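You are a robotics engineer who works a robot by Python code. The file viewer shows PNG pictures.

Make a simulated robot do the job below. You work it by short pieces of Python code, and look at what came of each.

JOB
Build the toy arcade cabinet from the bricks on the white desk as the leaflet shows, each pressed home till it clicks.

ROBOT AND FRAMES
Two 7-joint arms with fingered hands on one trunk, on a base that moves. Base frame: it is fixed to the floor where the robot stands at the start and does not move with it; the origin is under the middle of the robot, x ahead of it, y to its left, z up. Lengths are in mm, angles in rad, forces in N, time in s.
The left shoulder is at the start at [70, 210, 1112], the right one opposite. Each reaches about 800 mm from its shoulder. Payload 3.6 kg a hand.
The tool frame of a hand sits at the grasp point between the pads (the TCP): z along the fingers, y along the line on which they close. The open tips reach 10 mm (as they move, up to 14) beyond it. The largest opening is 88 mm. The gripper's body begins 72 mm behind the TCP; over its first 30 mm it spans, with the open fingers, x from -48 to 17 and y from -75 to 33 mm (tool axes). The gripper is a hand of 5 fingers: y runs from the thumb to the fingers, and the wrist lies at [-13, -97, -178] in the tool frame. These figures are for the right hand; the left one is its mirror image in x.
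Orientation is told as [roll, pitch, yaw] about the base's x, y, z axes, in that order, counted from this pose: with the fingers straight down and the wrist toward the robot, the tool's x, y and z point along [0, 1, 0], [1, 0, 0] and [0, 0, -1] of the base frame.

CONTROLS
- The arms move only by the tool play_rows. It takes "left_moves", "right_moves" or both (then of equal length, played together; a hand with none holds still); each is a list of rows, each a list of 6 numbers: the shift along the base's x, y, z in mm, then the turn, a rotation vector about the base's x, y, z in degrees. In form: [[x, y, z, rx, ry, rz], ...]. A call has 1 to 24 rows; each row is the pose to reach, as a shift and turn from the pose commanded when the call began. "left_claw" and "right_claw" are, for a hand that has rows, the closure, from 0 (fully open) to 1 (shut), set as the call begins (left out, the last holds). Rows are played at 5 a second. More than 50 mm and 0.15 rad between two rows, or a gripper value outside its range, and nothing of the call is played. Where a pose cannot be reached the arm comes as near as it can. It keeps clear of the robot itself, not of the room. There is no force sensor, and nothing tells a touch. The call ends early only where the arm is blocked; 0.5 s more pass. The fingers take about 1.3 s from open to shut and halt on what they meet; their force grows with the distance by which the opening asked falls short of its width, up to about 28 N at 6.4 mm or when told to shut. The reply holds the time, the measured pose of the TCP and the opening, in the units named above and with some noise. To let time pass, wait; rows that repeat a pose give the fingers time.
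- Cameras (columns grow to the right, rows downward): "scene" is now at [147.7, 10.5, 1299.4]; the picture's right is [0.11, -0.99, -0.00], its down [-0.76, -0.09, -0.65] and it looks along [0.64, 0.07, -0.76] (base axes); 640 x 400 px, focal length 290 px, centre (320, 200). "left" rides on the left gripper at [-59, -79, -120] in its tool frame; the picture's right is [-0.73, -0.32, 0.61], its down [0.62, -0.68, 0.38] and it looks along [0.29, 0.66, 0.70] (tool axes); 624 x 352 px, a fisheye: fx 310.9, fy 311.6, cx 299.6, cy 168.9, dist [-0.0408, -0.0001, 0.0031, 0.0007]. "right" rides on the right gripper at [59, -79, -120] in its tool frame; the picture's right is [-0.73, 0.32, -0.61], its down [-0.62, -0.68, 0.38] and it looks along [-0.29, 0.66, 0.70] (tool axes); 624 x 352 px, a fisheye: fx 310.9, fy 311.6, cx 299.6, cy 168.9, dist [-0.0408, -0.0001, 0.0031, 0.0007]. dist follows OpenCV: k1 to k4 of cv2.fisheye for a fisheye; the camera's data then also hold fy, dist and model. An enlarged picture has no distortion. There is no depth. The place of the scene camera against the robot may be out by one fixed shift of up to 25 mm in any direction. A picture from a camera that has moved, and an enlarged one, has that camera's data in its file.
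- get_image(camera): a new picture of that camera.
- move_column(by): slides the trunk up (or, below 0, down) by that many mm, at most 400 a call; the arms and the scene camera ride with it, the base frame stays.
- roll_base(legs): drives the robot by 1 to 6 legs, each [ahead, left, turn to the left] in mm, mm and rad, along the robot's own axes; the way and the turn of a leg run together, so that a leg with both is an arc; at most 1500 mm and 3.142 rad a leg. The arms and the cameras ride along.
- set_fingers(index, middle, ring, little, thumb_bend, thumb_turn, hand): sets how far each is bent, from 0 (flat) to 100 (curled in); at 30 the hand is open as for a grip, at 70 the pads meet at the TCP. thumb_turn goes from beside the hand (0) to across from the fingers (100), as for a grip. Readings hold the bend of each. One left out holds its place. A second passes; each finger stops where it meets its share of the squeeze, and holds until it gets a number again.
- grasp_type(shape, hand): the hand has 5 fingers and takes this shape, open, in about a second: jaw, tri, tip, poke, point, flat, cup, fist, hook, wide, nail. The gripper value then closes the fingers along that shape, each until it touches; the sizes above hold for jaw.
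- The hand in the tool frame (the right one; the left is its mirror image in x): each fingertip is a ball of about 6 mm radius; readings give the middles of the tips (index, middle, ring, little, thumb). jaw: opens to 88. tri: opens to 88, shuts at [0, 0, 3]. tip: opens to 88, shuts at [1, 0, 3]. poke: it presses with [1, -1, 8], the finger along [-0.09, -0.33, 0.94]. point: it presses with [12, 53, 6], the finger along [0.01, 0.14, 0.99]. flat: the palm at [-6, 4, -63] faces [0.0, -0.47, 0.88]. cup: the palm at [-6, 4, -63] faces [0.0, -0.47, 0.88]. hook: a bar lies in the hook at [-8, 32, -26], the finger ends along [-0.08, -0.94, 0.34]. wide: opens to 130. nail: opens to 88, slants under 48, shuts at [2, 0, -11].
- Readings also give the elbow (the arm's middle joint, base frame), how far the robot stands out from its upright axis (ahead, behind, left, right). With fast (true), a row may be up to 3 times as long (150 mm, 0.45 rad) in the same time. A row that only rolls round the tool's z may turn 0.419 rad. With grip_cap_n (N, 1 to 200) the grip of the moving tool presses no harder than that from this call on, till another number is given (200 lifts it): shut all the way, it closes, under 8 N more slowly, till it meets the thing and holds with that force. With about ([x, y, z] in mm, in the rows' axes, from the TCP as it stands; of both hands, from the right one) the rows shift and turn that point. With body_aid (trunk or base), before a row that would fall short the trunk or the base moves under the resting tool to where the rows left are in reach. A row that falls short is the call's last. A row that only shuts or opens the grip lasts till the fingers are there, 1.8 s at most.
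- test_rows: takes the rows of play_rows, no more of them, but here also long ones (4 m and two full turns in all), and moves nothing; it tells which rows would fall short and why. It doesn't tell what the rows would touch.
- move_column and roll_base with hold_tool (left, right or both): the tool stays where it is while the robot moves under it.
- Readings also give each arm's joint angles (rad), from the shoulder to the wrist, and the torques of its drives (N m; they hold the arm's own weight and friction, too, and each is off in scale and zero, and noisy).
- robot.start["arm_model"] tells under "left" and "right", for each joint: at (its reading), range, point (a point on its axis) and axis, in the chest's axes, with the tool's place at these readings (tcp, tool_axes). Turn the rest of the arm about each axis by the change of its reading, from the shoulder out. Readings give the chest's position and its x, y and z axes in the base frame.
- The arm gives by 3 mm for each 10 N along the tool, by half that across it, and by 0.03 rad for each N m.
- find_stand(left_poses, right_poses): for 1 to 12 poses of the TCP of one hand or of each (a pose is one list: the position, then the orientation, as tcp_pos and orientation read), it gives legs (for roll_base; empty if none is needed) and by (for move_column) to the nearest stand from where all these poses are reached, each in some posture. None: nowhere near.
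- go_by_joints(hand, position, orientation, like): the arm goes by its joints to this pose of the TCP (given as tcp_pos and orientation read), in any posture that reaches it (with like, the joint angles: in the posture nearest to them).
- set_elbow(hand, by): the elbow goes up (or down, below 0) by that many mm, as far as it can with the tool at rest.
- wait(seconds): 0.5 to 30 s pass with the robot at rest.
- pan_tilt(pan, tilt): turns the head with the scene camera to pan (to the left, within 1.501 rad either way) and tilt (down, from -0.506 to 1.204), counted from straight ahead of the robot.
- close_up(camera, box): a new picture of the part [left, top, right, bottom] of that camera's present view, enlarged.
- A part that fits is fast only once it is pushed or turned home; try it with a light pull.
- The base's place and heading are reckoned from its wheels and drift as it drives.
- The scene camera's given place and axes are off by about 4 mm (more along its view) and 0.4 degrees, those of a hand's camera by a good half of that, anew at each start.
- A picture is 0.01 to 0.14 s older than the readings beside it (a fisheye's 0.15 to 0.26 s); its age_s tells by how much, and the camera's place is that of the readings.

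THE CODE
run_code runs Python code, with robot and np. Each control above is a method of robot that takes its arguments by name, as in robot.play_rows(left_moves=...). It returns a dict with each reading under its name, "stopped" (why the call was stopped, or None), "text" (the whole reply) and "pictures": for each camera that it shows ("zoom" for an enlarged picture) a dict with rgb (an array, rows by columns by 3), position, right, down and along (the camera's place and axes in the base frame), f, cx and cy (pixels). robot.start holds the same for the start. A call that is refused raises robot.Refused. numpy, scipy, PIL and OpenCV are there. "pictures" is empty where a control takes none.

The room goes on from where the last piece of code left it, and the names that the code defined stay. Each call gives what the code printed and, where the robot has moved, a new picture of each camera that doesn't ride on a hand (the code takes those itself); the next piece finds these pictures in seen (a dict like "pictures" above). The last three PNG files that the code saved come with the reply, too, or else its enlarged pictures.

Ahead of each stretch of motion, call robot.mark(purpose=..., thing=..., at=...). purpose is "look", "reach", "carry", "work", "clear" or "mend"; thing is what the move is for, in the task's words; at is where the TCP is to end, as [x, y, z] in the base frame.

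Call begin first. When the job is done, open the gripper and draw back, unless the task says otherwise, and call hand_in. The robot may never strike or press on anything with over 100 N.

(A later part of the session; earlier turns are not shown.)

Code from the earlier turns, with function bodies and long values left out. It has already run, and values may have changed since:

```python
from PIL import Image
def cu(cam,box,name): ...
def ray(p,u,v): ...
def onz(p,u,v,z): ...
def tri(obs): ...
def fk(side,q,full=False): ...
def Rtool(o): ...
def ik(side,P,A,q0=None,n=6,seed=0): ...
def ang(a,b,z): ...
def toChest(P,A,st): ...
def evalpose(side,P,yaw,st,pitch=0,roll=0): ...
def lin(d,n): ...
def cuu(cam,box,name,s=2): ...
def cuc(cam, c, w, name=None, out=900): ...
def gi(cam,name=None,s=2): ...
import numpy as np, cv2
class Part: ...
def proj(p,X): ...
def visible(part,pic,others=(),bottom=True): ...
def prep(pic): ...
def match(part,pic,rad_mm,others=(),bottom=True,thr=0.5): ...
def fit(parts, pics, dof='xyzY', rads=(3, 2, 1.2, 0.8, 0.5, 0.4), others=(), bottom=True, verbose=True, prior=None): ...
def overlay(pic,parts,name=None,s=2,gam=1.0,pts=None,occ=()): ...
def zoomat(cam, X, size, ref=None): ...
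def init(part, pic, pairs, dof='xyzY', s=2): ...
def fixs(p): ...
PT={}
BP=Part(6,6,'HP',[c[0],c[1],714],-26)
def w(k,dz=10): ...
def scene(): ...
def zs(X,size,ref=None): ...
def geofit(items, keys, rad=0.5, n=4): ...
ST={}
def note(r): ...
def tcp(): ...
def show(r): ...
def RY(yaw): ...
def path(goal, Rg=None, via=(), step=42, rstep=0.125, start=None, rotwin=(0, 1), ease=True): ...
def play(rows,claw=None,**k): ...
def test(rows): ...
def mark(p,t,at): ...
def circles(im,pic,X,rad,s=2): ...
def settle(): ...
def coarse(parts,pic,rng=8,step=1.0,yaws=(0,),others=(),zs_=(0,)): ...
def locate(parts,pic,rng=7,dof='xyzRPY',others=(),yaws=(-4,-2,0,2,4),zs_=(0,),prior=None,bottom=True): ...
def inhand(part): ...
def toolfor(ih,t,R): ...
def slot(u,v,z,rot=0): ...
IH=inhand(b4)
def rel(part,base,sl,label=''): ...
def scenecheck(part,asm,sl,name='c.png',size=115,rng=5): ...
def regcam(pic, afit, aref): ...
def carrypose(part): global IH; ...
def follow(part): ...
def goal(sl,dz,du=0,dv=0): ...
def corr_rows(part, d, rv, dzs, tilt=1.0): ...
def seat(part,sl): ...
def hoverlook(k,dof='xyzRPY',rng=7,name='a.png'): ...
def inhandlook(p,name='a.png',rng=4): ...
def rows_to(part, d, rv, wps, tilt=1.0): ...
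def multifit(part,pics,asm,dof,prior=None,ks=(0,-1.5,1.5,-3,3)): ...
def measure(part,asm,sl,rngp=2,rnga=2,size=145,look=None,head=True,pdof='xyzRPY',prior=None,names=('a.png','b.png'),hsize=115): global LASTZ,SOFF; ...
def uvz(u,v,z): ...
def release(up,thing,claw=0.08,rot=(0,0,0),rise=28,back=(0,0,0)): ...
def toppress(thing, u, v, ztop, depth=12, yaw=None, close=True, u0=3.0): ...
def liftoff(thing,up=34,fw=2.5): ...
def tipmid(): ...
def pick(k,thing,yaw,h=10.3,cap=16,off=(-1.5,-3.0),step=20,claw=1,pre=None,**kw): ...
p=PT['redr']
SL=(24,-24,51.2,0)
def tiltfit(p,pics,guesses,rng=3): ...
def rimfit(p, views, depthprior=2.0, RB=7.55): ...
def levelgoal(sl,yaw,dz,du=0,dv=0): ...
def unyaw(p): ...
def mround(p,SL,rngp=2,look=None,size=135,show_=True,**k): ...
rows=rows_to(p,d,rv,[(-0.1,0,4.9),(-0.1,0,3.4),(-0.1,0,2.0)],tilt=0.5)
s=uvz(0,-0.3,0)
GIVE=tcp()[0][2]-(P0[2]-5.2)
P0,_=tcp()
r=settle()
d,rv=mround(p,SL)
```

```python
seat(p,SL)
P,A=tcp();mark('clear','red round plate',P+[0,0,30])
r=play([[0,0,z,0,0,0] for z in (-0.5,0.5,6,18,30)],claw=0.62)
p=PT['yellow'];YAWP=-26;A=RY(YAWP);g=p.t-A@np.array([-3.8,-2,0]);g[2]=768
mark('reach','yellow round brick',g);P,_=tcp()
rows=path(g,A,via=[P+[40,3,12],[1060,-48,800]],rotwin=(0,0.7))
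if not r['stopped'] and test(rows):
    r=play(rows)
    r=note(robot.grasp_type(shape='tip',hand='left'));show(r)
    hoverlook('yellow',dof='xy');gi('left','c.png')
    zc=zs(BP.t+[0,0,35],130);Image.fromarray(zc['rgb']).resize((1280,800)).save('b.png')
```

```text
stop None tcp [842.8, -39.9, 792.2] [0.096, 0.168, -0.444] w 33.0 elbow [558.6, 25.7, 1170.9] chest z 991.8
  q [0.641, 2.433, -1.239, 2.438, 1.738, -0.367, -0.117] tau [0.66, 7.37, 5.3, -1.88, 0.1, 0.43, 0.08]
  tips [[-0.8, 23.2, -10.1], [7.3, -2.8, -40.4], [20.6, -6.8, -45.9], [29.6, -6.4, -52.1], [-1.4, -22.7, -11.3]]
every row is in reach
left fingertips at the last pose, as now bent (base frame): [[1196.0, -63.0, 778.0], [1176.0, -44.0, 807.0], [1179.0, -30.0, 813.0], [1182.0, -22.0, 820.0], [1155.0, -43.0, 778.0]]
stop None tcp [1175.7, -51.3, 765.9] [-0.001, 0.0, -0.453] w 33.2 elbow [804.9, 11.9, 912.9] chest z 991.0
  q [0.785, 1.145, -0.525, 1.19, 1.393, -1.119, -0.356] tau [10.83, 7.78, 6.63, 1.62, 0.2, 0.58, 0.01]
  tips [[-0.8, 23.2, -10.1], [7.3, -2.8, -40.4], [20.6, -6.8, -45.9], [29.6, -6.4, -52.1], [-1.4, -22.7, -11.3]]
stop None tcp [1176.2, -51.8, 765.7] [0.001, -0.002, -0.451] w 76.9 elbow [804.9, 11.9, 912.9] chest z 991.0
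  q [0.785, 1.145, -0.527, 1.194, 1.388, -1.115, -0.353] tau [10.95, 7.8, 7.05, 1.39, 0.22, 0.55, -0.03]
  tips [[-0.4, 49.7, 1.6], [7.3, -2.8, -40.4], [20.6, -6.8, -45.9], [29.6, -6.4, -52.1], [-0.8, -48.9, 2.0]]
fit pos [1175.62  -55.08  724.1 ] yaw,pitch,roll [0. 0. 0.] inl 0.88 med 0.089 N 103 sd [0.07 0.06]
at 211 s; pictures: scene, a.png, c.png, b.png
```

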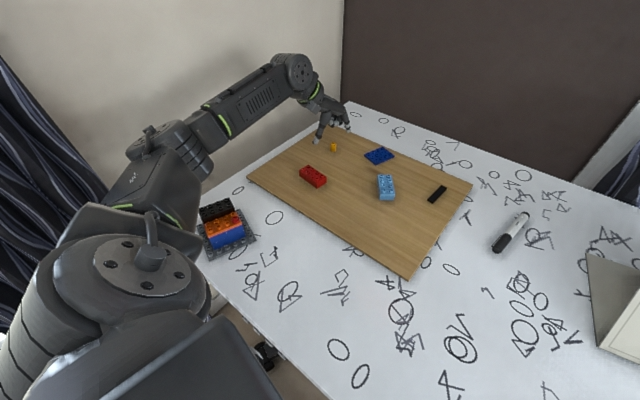

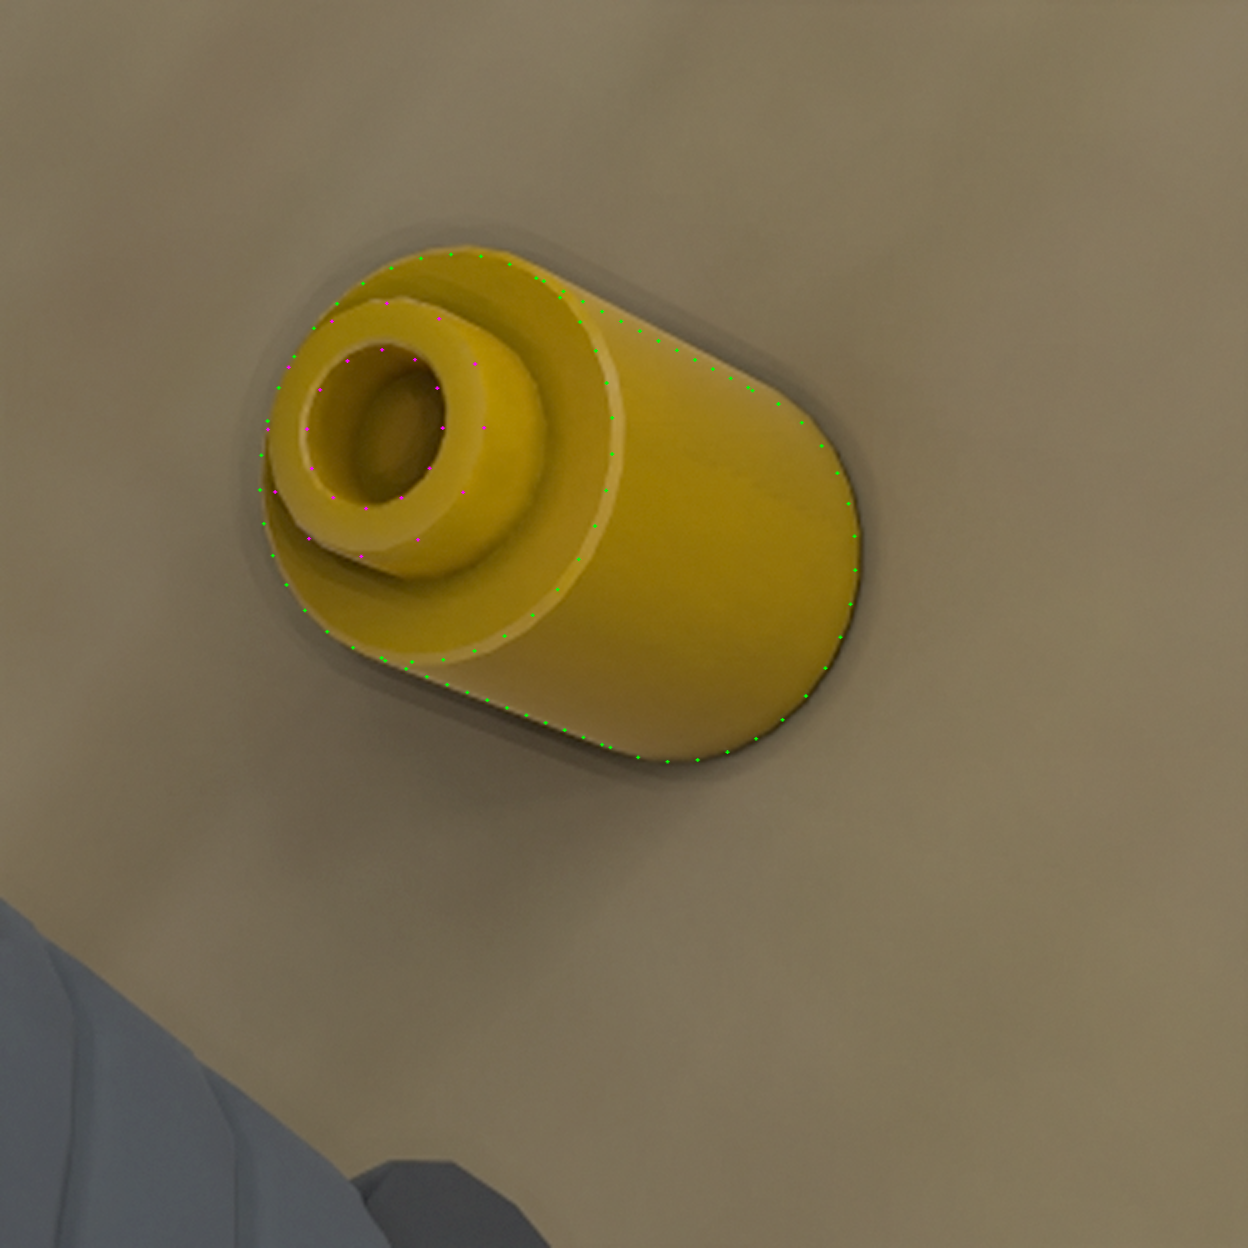

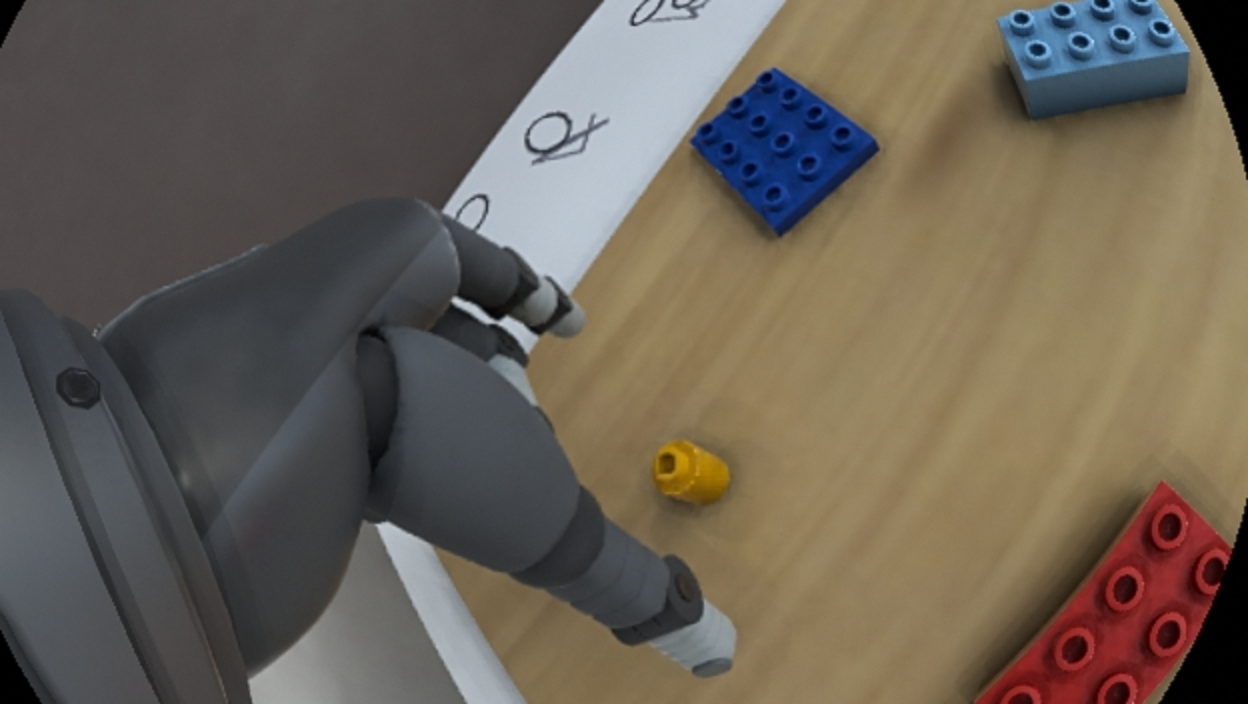

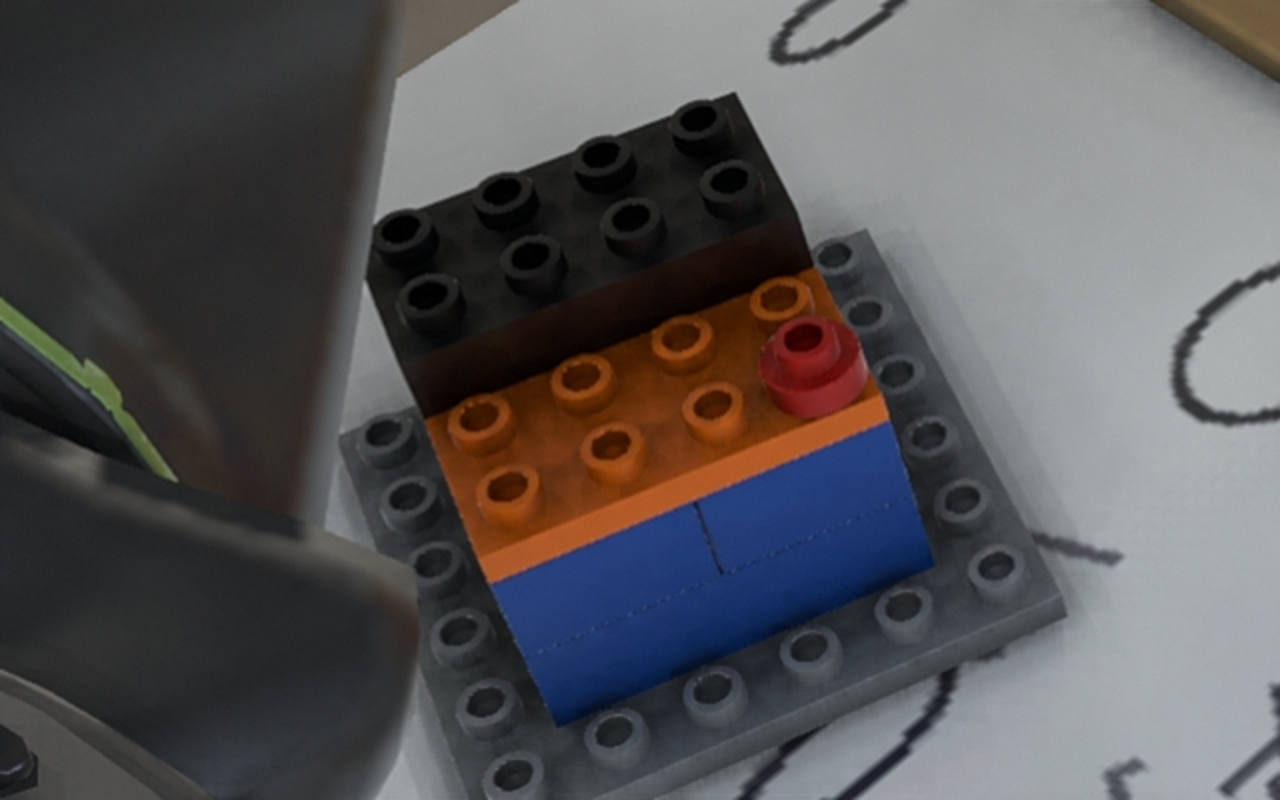

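```python
p=PT['yellow'];A=RY(YAWP);g=p.t-A@np.array([-3.6,-2.5,0]);g[2]=735.0
mark('reach','yellow round brick',g)
P,A0=tcp();dd=g-P
rows=[list(dd*[f,f,fz])+[0,0,0] for f,fz in ((0.6,0.08),(1,0.28),(1,0.55),(1,0.82),(1,1))]
if test(rows):
    r=play(rows,claw=0.64);r=settle();show(r)
    hoverlook('yellow',dof='xy',rng=4,name='c.png')
    P,A=tcp();print('part in tool',(A.T@(p.t-P)).round(1))
    BIAS=np.array([-3.8,-1.7,-4.9])
    def tipviews(p,size=60,hz=8):
        P,A=tcp();H=gi('left');z=zoomat('left',p.t+[0,0,hz],size,H);T=P+(np.array(ST['left_fingertips'])+BIAS)@A.T
        im=np.ascontiguousarray(cv2.resize(z['rgb'],None,fx=2,fy=2,interpolation=cv2.INTER_CUBIC));circles(im,z,T[[0]],5.8);circles(im,z,T[[4]],6.2);Image.fromarray(im).save('a.png')
        zc=zs(p.t+[0,0,hz],size+10);p3=p.copy();locate(p3,zc,rng=9,dof='xy',yaws=(0,));zc=regcam(zc,p3,p)
        im=np.ascontiguousarray(cv2.resize(zc['rgb'],None,fx=2,fy=2,interpolation=cv2.INTER_CUBIC));circles(im,zc,T[[0]],5.8);circles(im,zc,T[[4]],6.2);Image.fromarray(im).save('b.png')
        print('tips rel part',((T[[0,4]]-p.t)@A).round(1));return z,zc
    Z1,Z2=tipviews(p,hz=12)
```

```text
every row is in reach
left fingertips at the last pose, as now bent (base frame): [[1223.0, -74.0, 735.0], [1179.0, -45.0, 777.0], [1182.0, -31.0, 783.0], [1185.0, -23.0, 789.0], [1134.0, -31.0, 736.0]]
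stop None tcp [1178.9, -51.3, 736.7] [0.001, 0.0, -0.451] w 31.5 elbow [804.2, 8.9, 900.9] chest z 991.0
  q [0.747, 1.114, -0.529, 1.15, 1.386, -1.061, -0.387] tau [11.21, 8.75, 6.5, 1.43, 0.22, 0.48, 0.09]
  tips [[-0.2, 22.1, 3.2], [7.3, -2.8, -40.4], [20.6, -6.8, -45.9], [29.6, -6.4, -52.1], [-0.1, -22.4, 3.1]]
stop None tcp [1178.9, -51.2, 736.9] [0.001, -0.002, -0.451] w 31.5 elbow [804.2, 8.9, 900.9] chest z 991.0
  q [0.747, 1.114, -0.529, 1.15, 1.386, -1.063, -0.387] tau [10.96, 8.59, 6.49, 1.36, 0.2, 0.59, -0.05]
  tips [[-0.2, 22.1, 3.2], [7.3, -2.8, -40.4], [20.6, -6.8, -45.9], [29.6, -6.4, -52.1], [-0.1, -22.4, 3.1]]
fit pos [1175.1   -55.36  724.1 ] yaw,pitch,roll [0. 0. 0.] inl 0.88 med 0.085 N 98 sd [0.09 0.05]
part in tool [-5.4 -1.6 12.8]
fit pos [1176.2   -58.73  724.1 ] yaw,pitch,roll [0. 0. 0.] inl 0.78 med 0.126 N 96 sd [0.12 0.09]
tips rel part [[  1.4  22.  -14.5]
 [  1.5 -22.5 -14.6]]
at 215 s; pictures: scene, c.png, a.png, b.png
```

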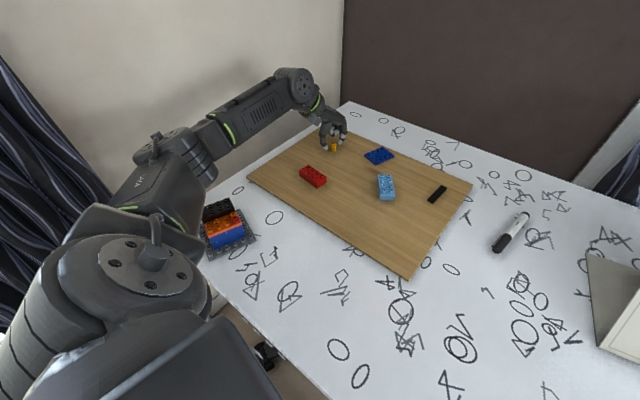

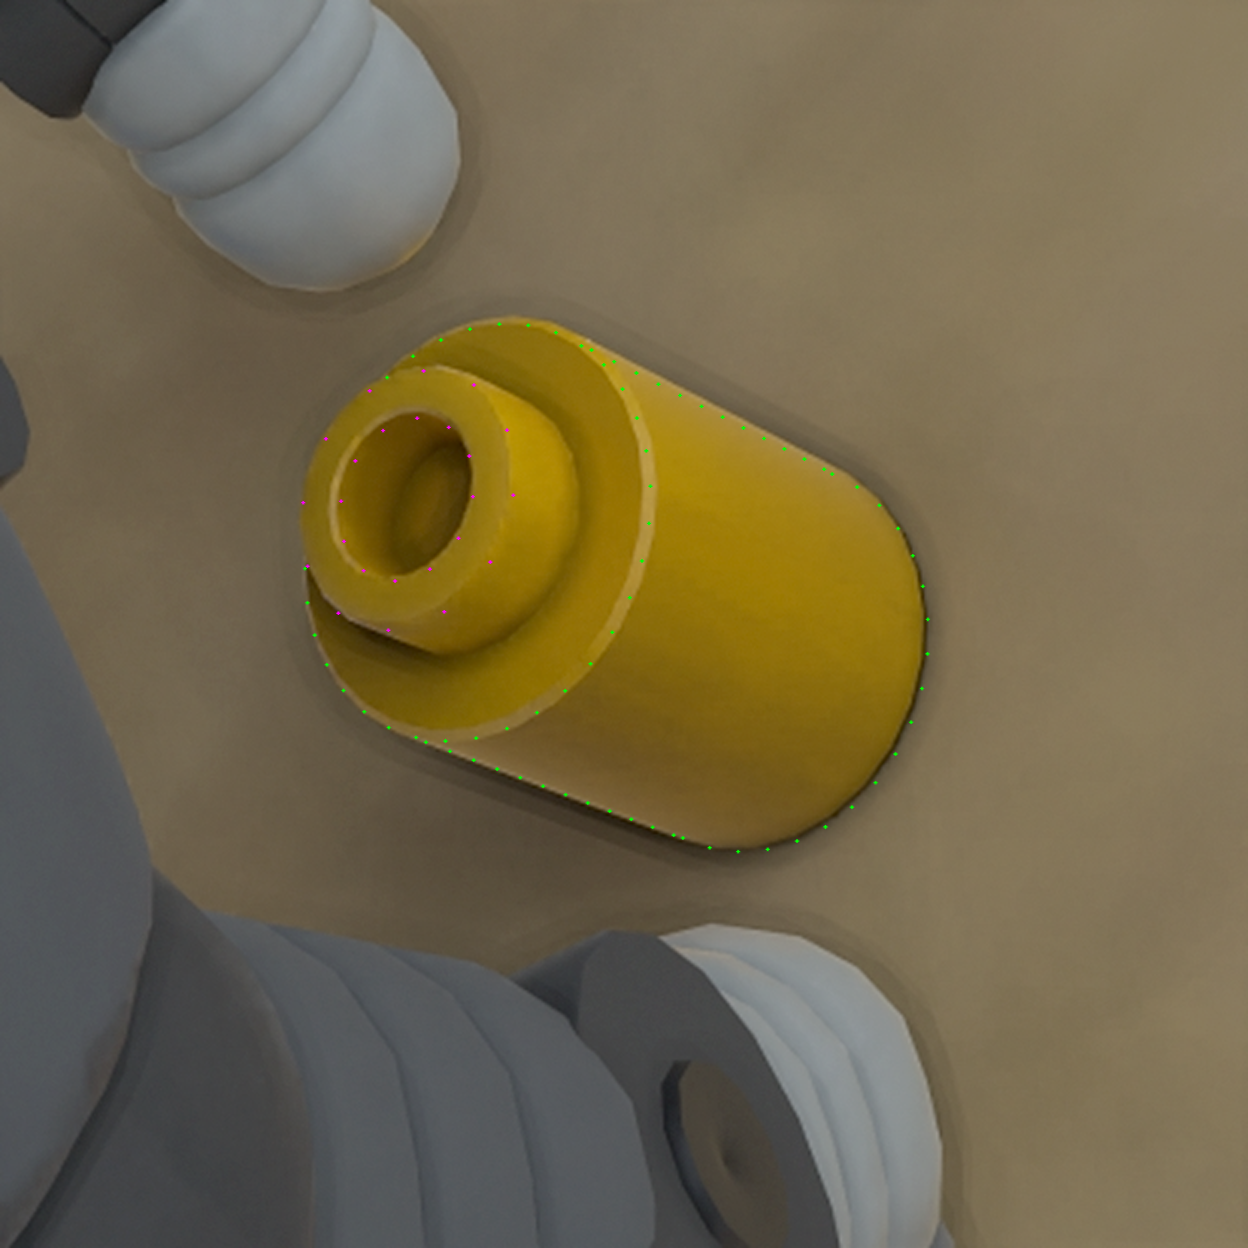

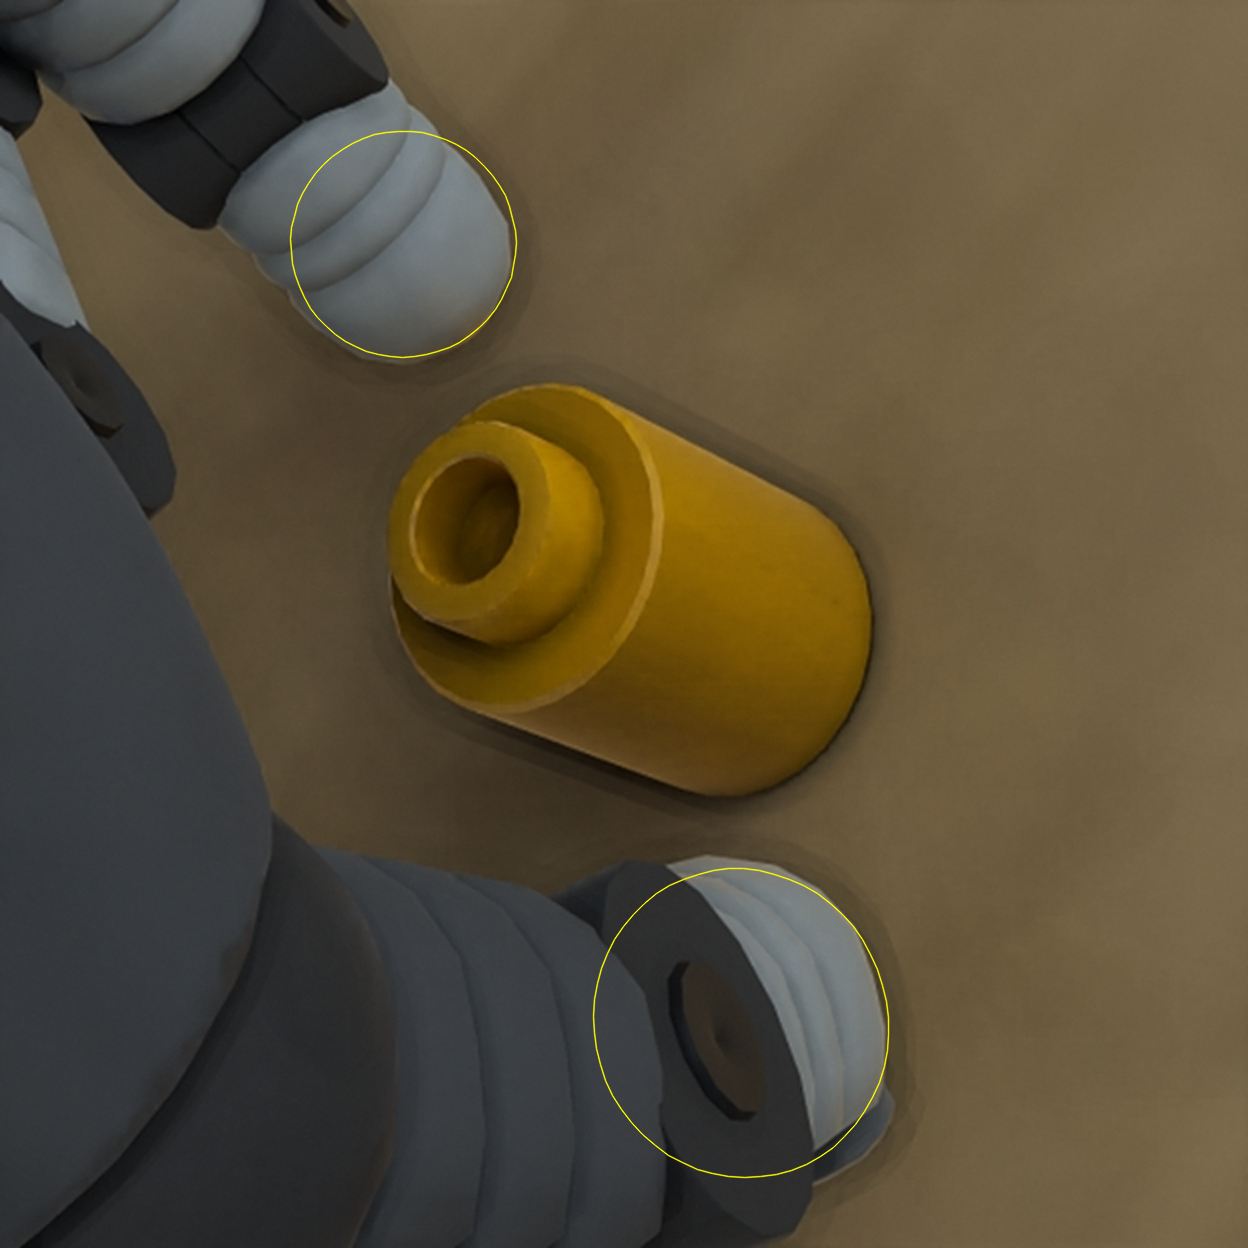

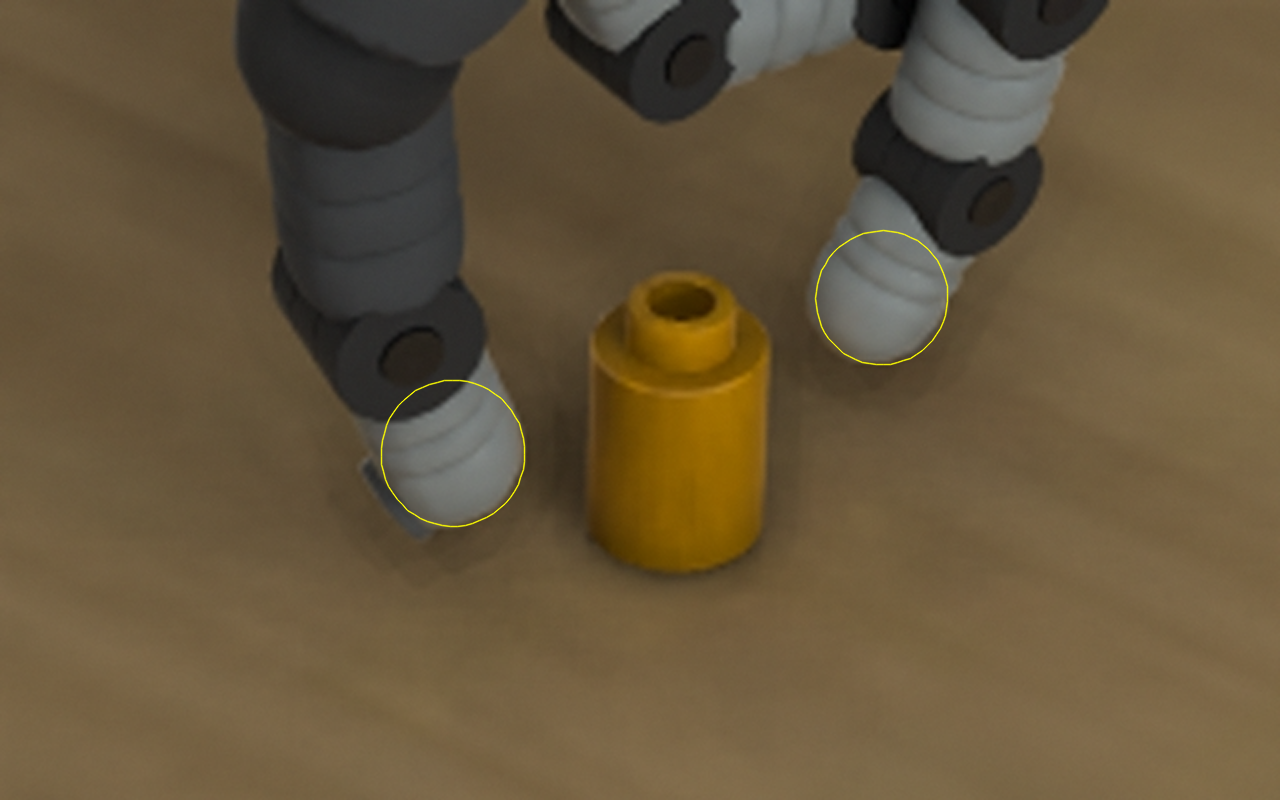

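```python
P,A=tcp();s=A@np.array([-1.0,0.2,0]);s[2]=-1.6
r=play([list(s)+[0,0,0]]*2,claw=1,grip_cap_n=7)
r=settle();show(r)
if r['left_width']>17: r=settle();show(r)
z=zoomat('left',p.t+[0,0,10],45);locate(p,z,rng=3,yaws=(0,),dof='xyRP');overlay(z,[p],'c.png',gam=0.7)
P,A=tcp();print('part in tool',(A.T@(p.t-P)).round(1),'axis in tool',(A.T@p.R[:,2]).round(3))
Z1,Z2=tipviews(p,hz=12)
```

```text
stop None tcp [1178.6, -52.7, 736.2] [0.001, -0.002, -0.451] w 8.1 elbow [804.2, 8.9, 900.9] chest z 991.0
  q [0.74, 1.114, -0.529, 1.157, 1.386, -1.056, -0.384] tau [10.99, 8.78, 6.89, 1.65, 0.17, 0.39, 0.04]
  tips [[-0.5, 13.2, 3.9], [7.3, -2.8, -40.4], [20.6, -6.8, -45.9], [29.6, -6.4, -52.1], [-0.4, -12.6, 3.1]]
stop None tcp [1178.6, -52.6, 736.0] [0.001, -0.002, -0.451] w 12.2 elbow [804.2, 8.9, 900.9] chest z 991.0
  q [0.74, 1.114, -0.529, 1.157, 1.386, -1.056, -0.384] tau [11.16, 8.2, 6.53, 1.28, 0.12, 0.59, 0.03]
  tips [[-1.5, 10.8, 3.1], [7.1, -3.4, -43.1], [21.7, -6.8, -49.0], [29.5, -7.4, -54.4], [0.3, -11.9, 2.3]]
fit pos [1174.85  -54.91  724.1 ] yaw,pitch,roll [-0.01  1.06 -0.55] inl 0.86 med 0.075 N 98 sd [0.13 0.07 0.44 0.66]
part in tool [-3.7 -2.4 11.9] axis in tool [ 0.018  0.015 -1.   ]
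fit pos [1176.15  -58.07  724.1 ] yaw,pitch,roll [-0.01  1.06 -0.55] inl 0.81 med 0.104 N 96 sd [0.12 0.09]
tips rel part [[ -1.6  11.5 -13.7]
 [  0.2 -11.2 -14.5]]
at 216 s; pictures: scene, c.png, a.png, b.png
```

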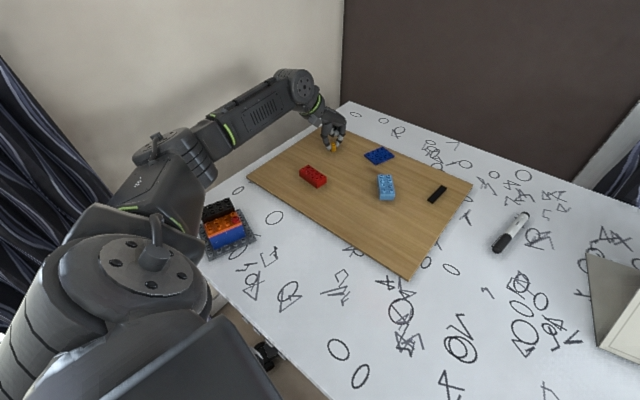

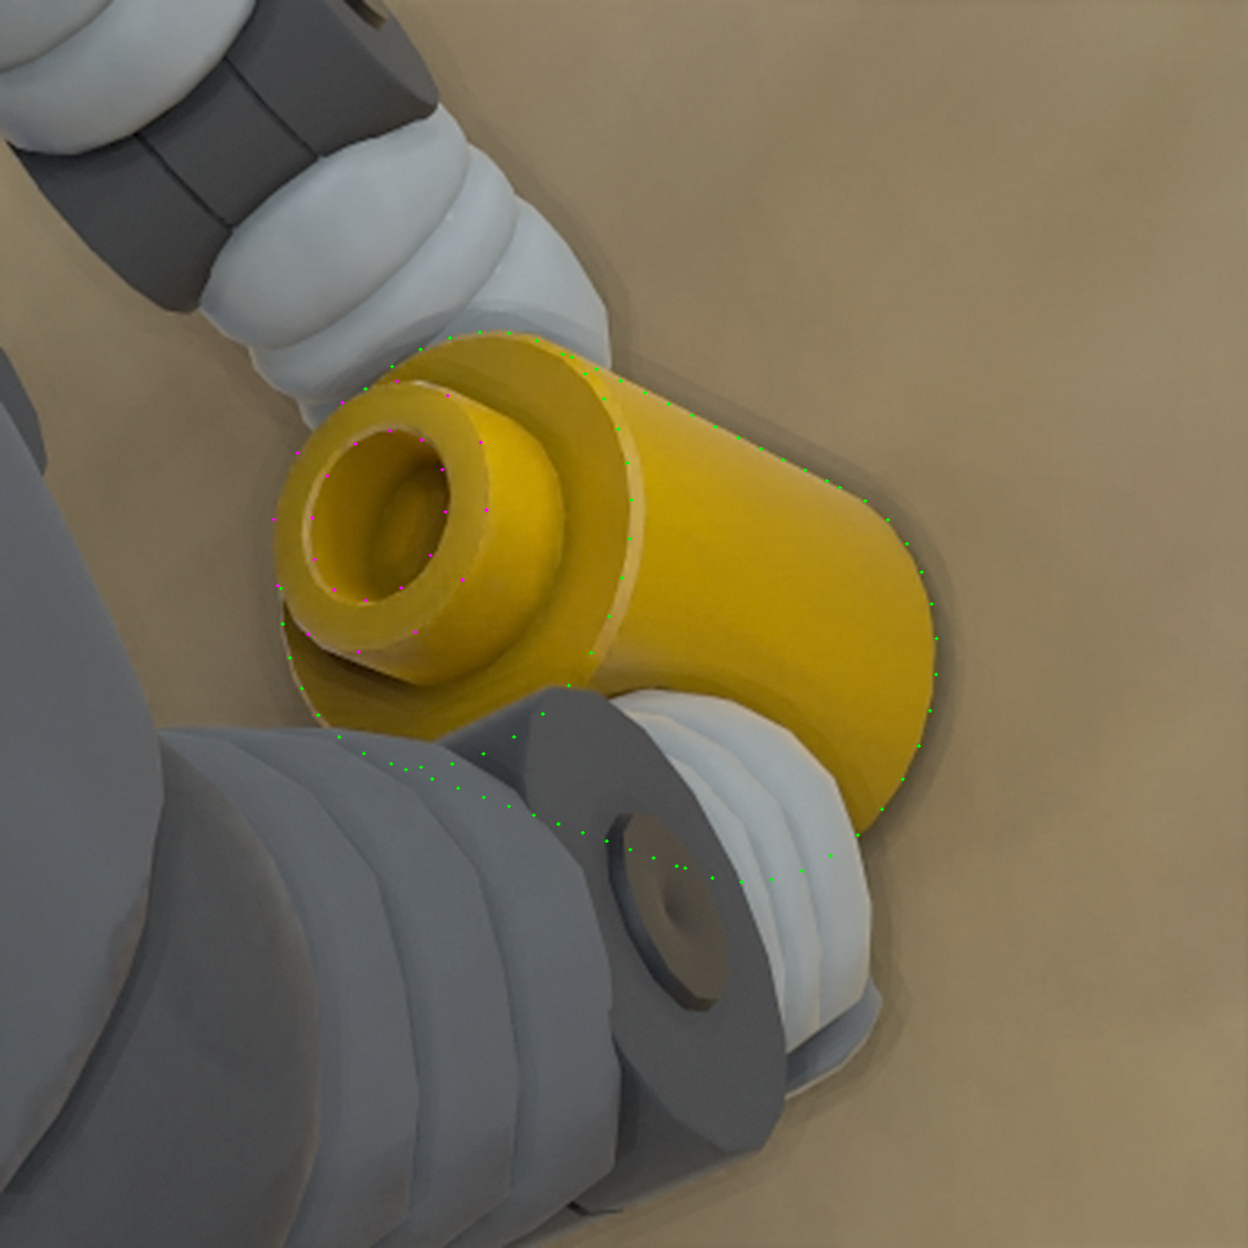

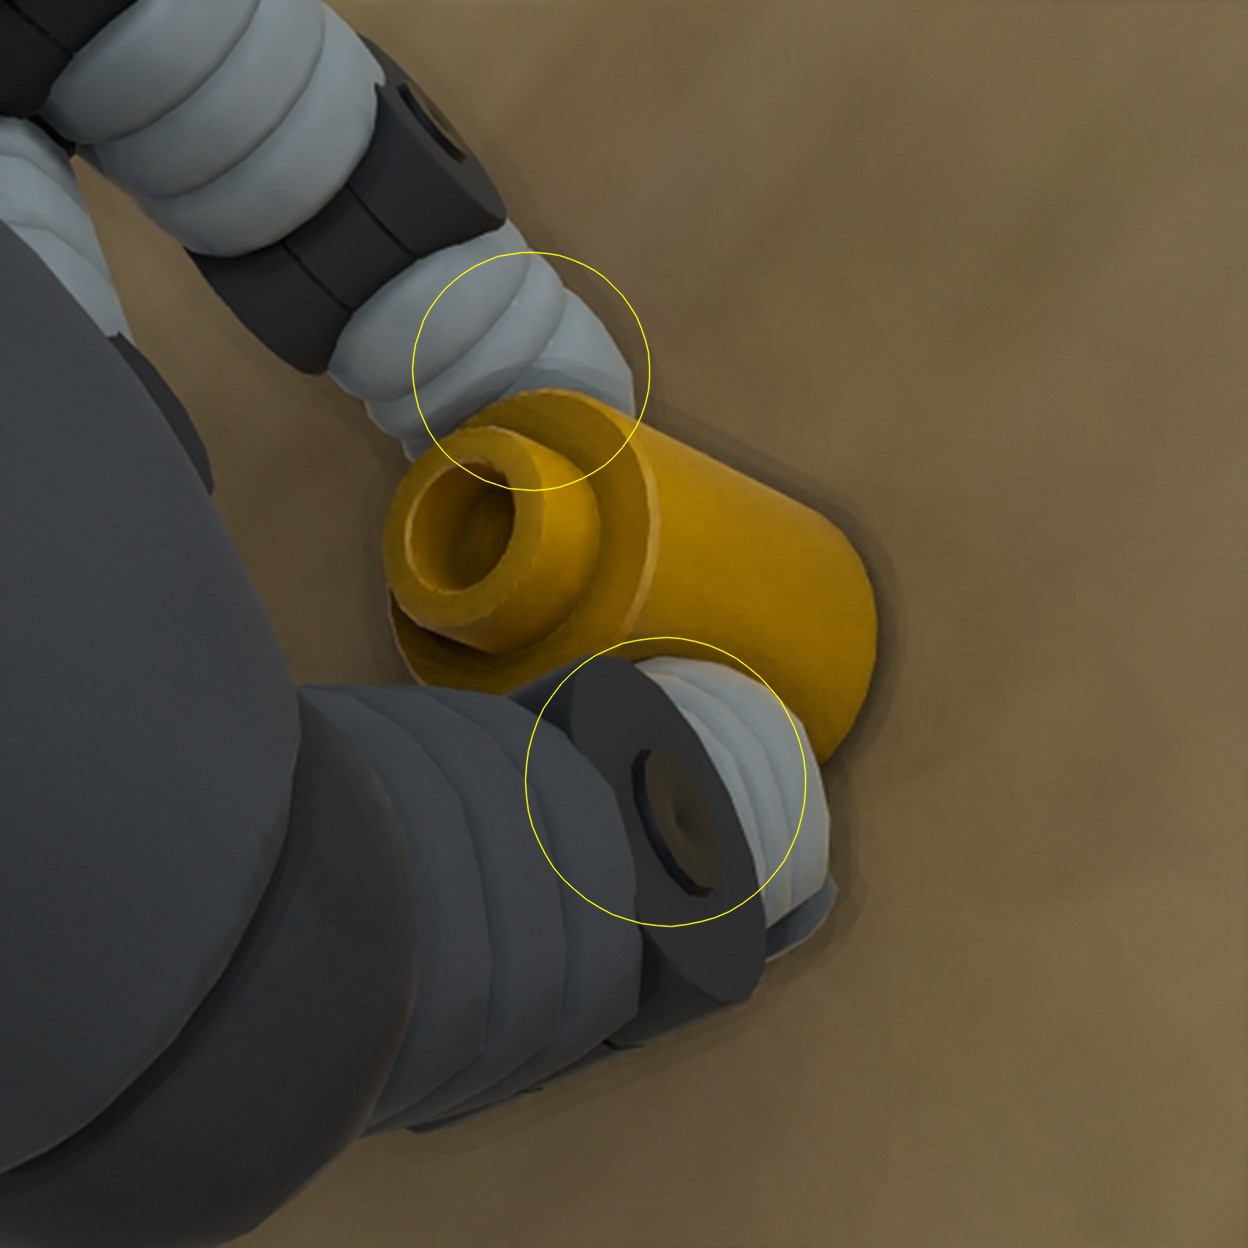

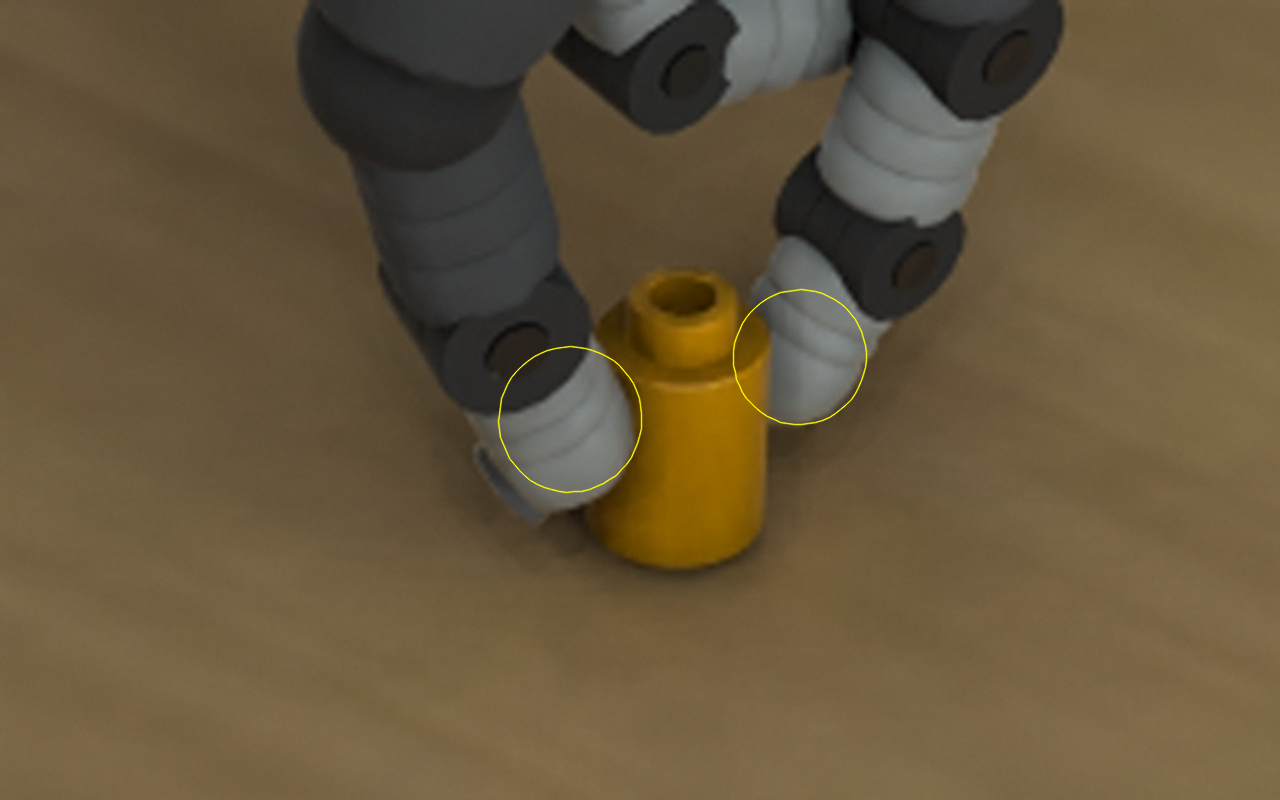

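```python
carrypose(p);SL=(-24,-24,51.2,0)
g,A=levelgoal(SL,-26,14);A=RY(-26);g=slot(SL[0],SL[1],SL[2]+14)[0]-A@IH[0];P,_=tcp();print(g)
mark('carry','yellow round brick',g-[0,0,14])
rows=path(g,A,via=[P+[-4,0,26],[1090,-48,805],[900,-38,820],g+[14,-2,14]],rotwin=(0.05,0.9),step=40);print(len(rows))
if test(rows):
    r=play(rows);settle();follow(p)
    d,rv=mround(p,SL,rngp=3,look=BP.t+uvz(-10,-14,40),rnga=3)
```

```text
[796.22703229 -22.67801661 791.23820171]
13
every row is in reach
left fingertips at the last pose, as now bent (base frame): [[806.0, -30.0, 787.0], [797.0, -16.0, 833.0], [800.0, -2.0, 839.0], [803.0, 6.0, 844.0], [785.0, -19.0, 788.0]]
stop None tcp [796.1, -22.9, 790.2] [0.003, -0.002, -0.453] w 12.1 elbow [438.0, 6.0, 874.3] chest z 990.6
  q [-1.124, 0.48, 1.442, 2.409, 1.628, -1.325, -0.428] tau [-3.43, 3.66, 5.81, -0.25, 0.18, 0.56, 0.08]
  tips [[-1.5, 10.8, 3.1], [6.9, -2.6, -49.6], [20.8, -3.8, -54.5], [32.0, -5.0, -59.2], [-1.1, -12.2, 1.8]]
fit pos [824.24 -14.06 716.16] yaw,pitch,roll [-26.71  -0.09   0.15] inl 0.69 med 0.093 N 1489 sd [0.06 0.03 0.1  0.04 0.06 0.04]
head inl 0.74 [ 1.8 -0.6 -3.4]
joint pos [792.54 -26.78 780.72] yaw,pitch,roll [-26.45   0.99  -1.38] inl 0.84 med 0.076
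=> off u,v,z [ 1.5  -1.43 13.47] rot about u,v,z [-1.54  1.07  0.27]
 off u,v,z [ 1.5  -1.43 13.47] rot about u,v,z [-1.54  1.07 -0.  ]
at 221 s; pictures: scene, c.png, a.png, b.png
```

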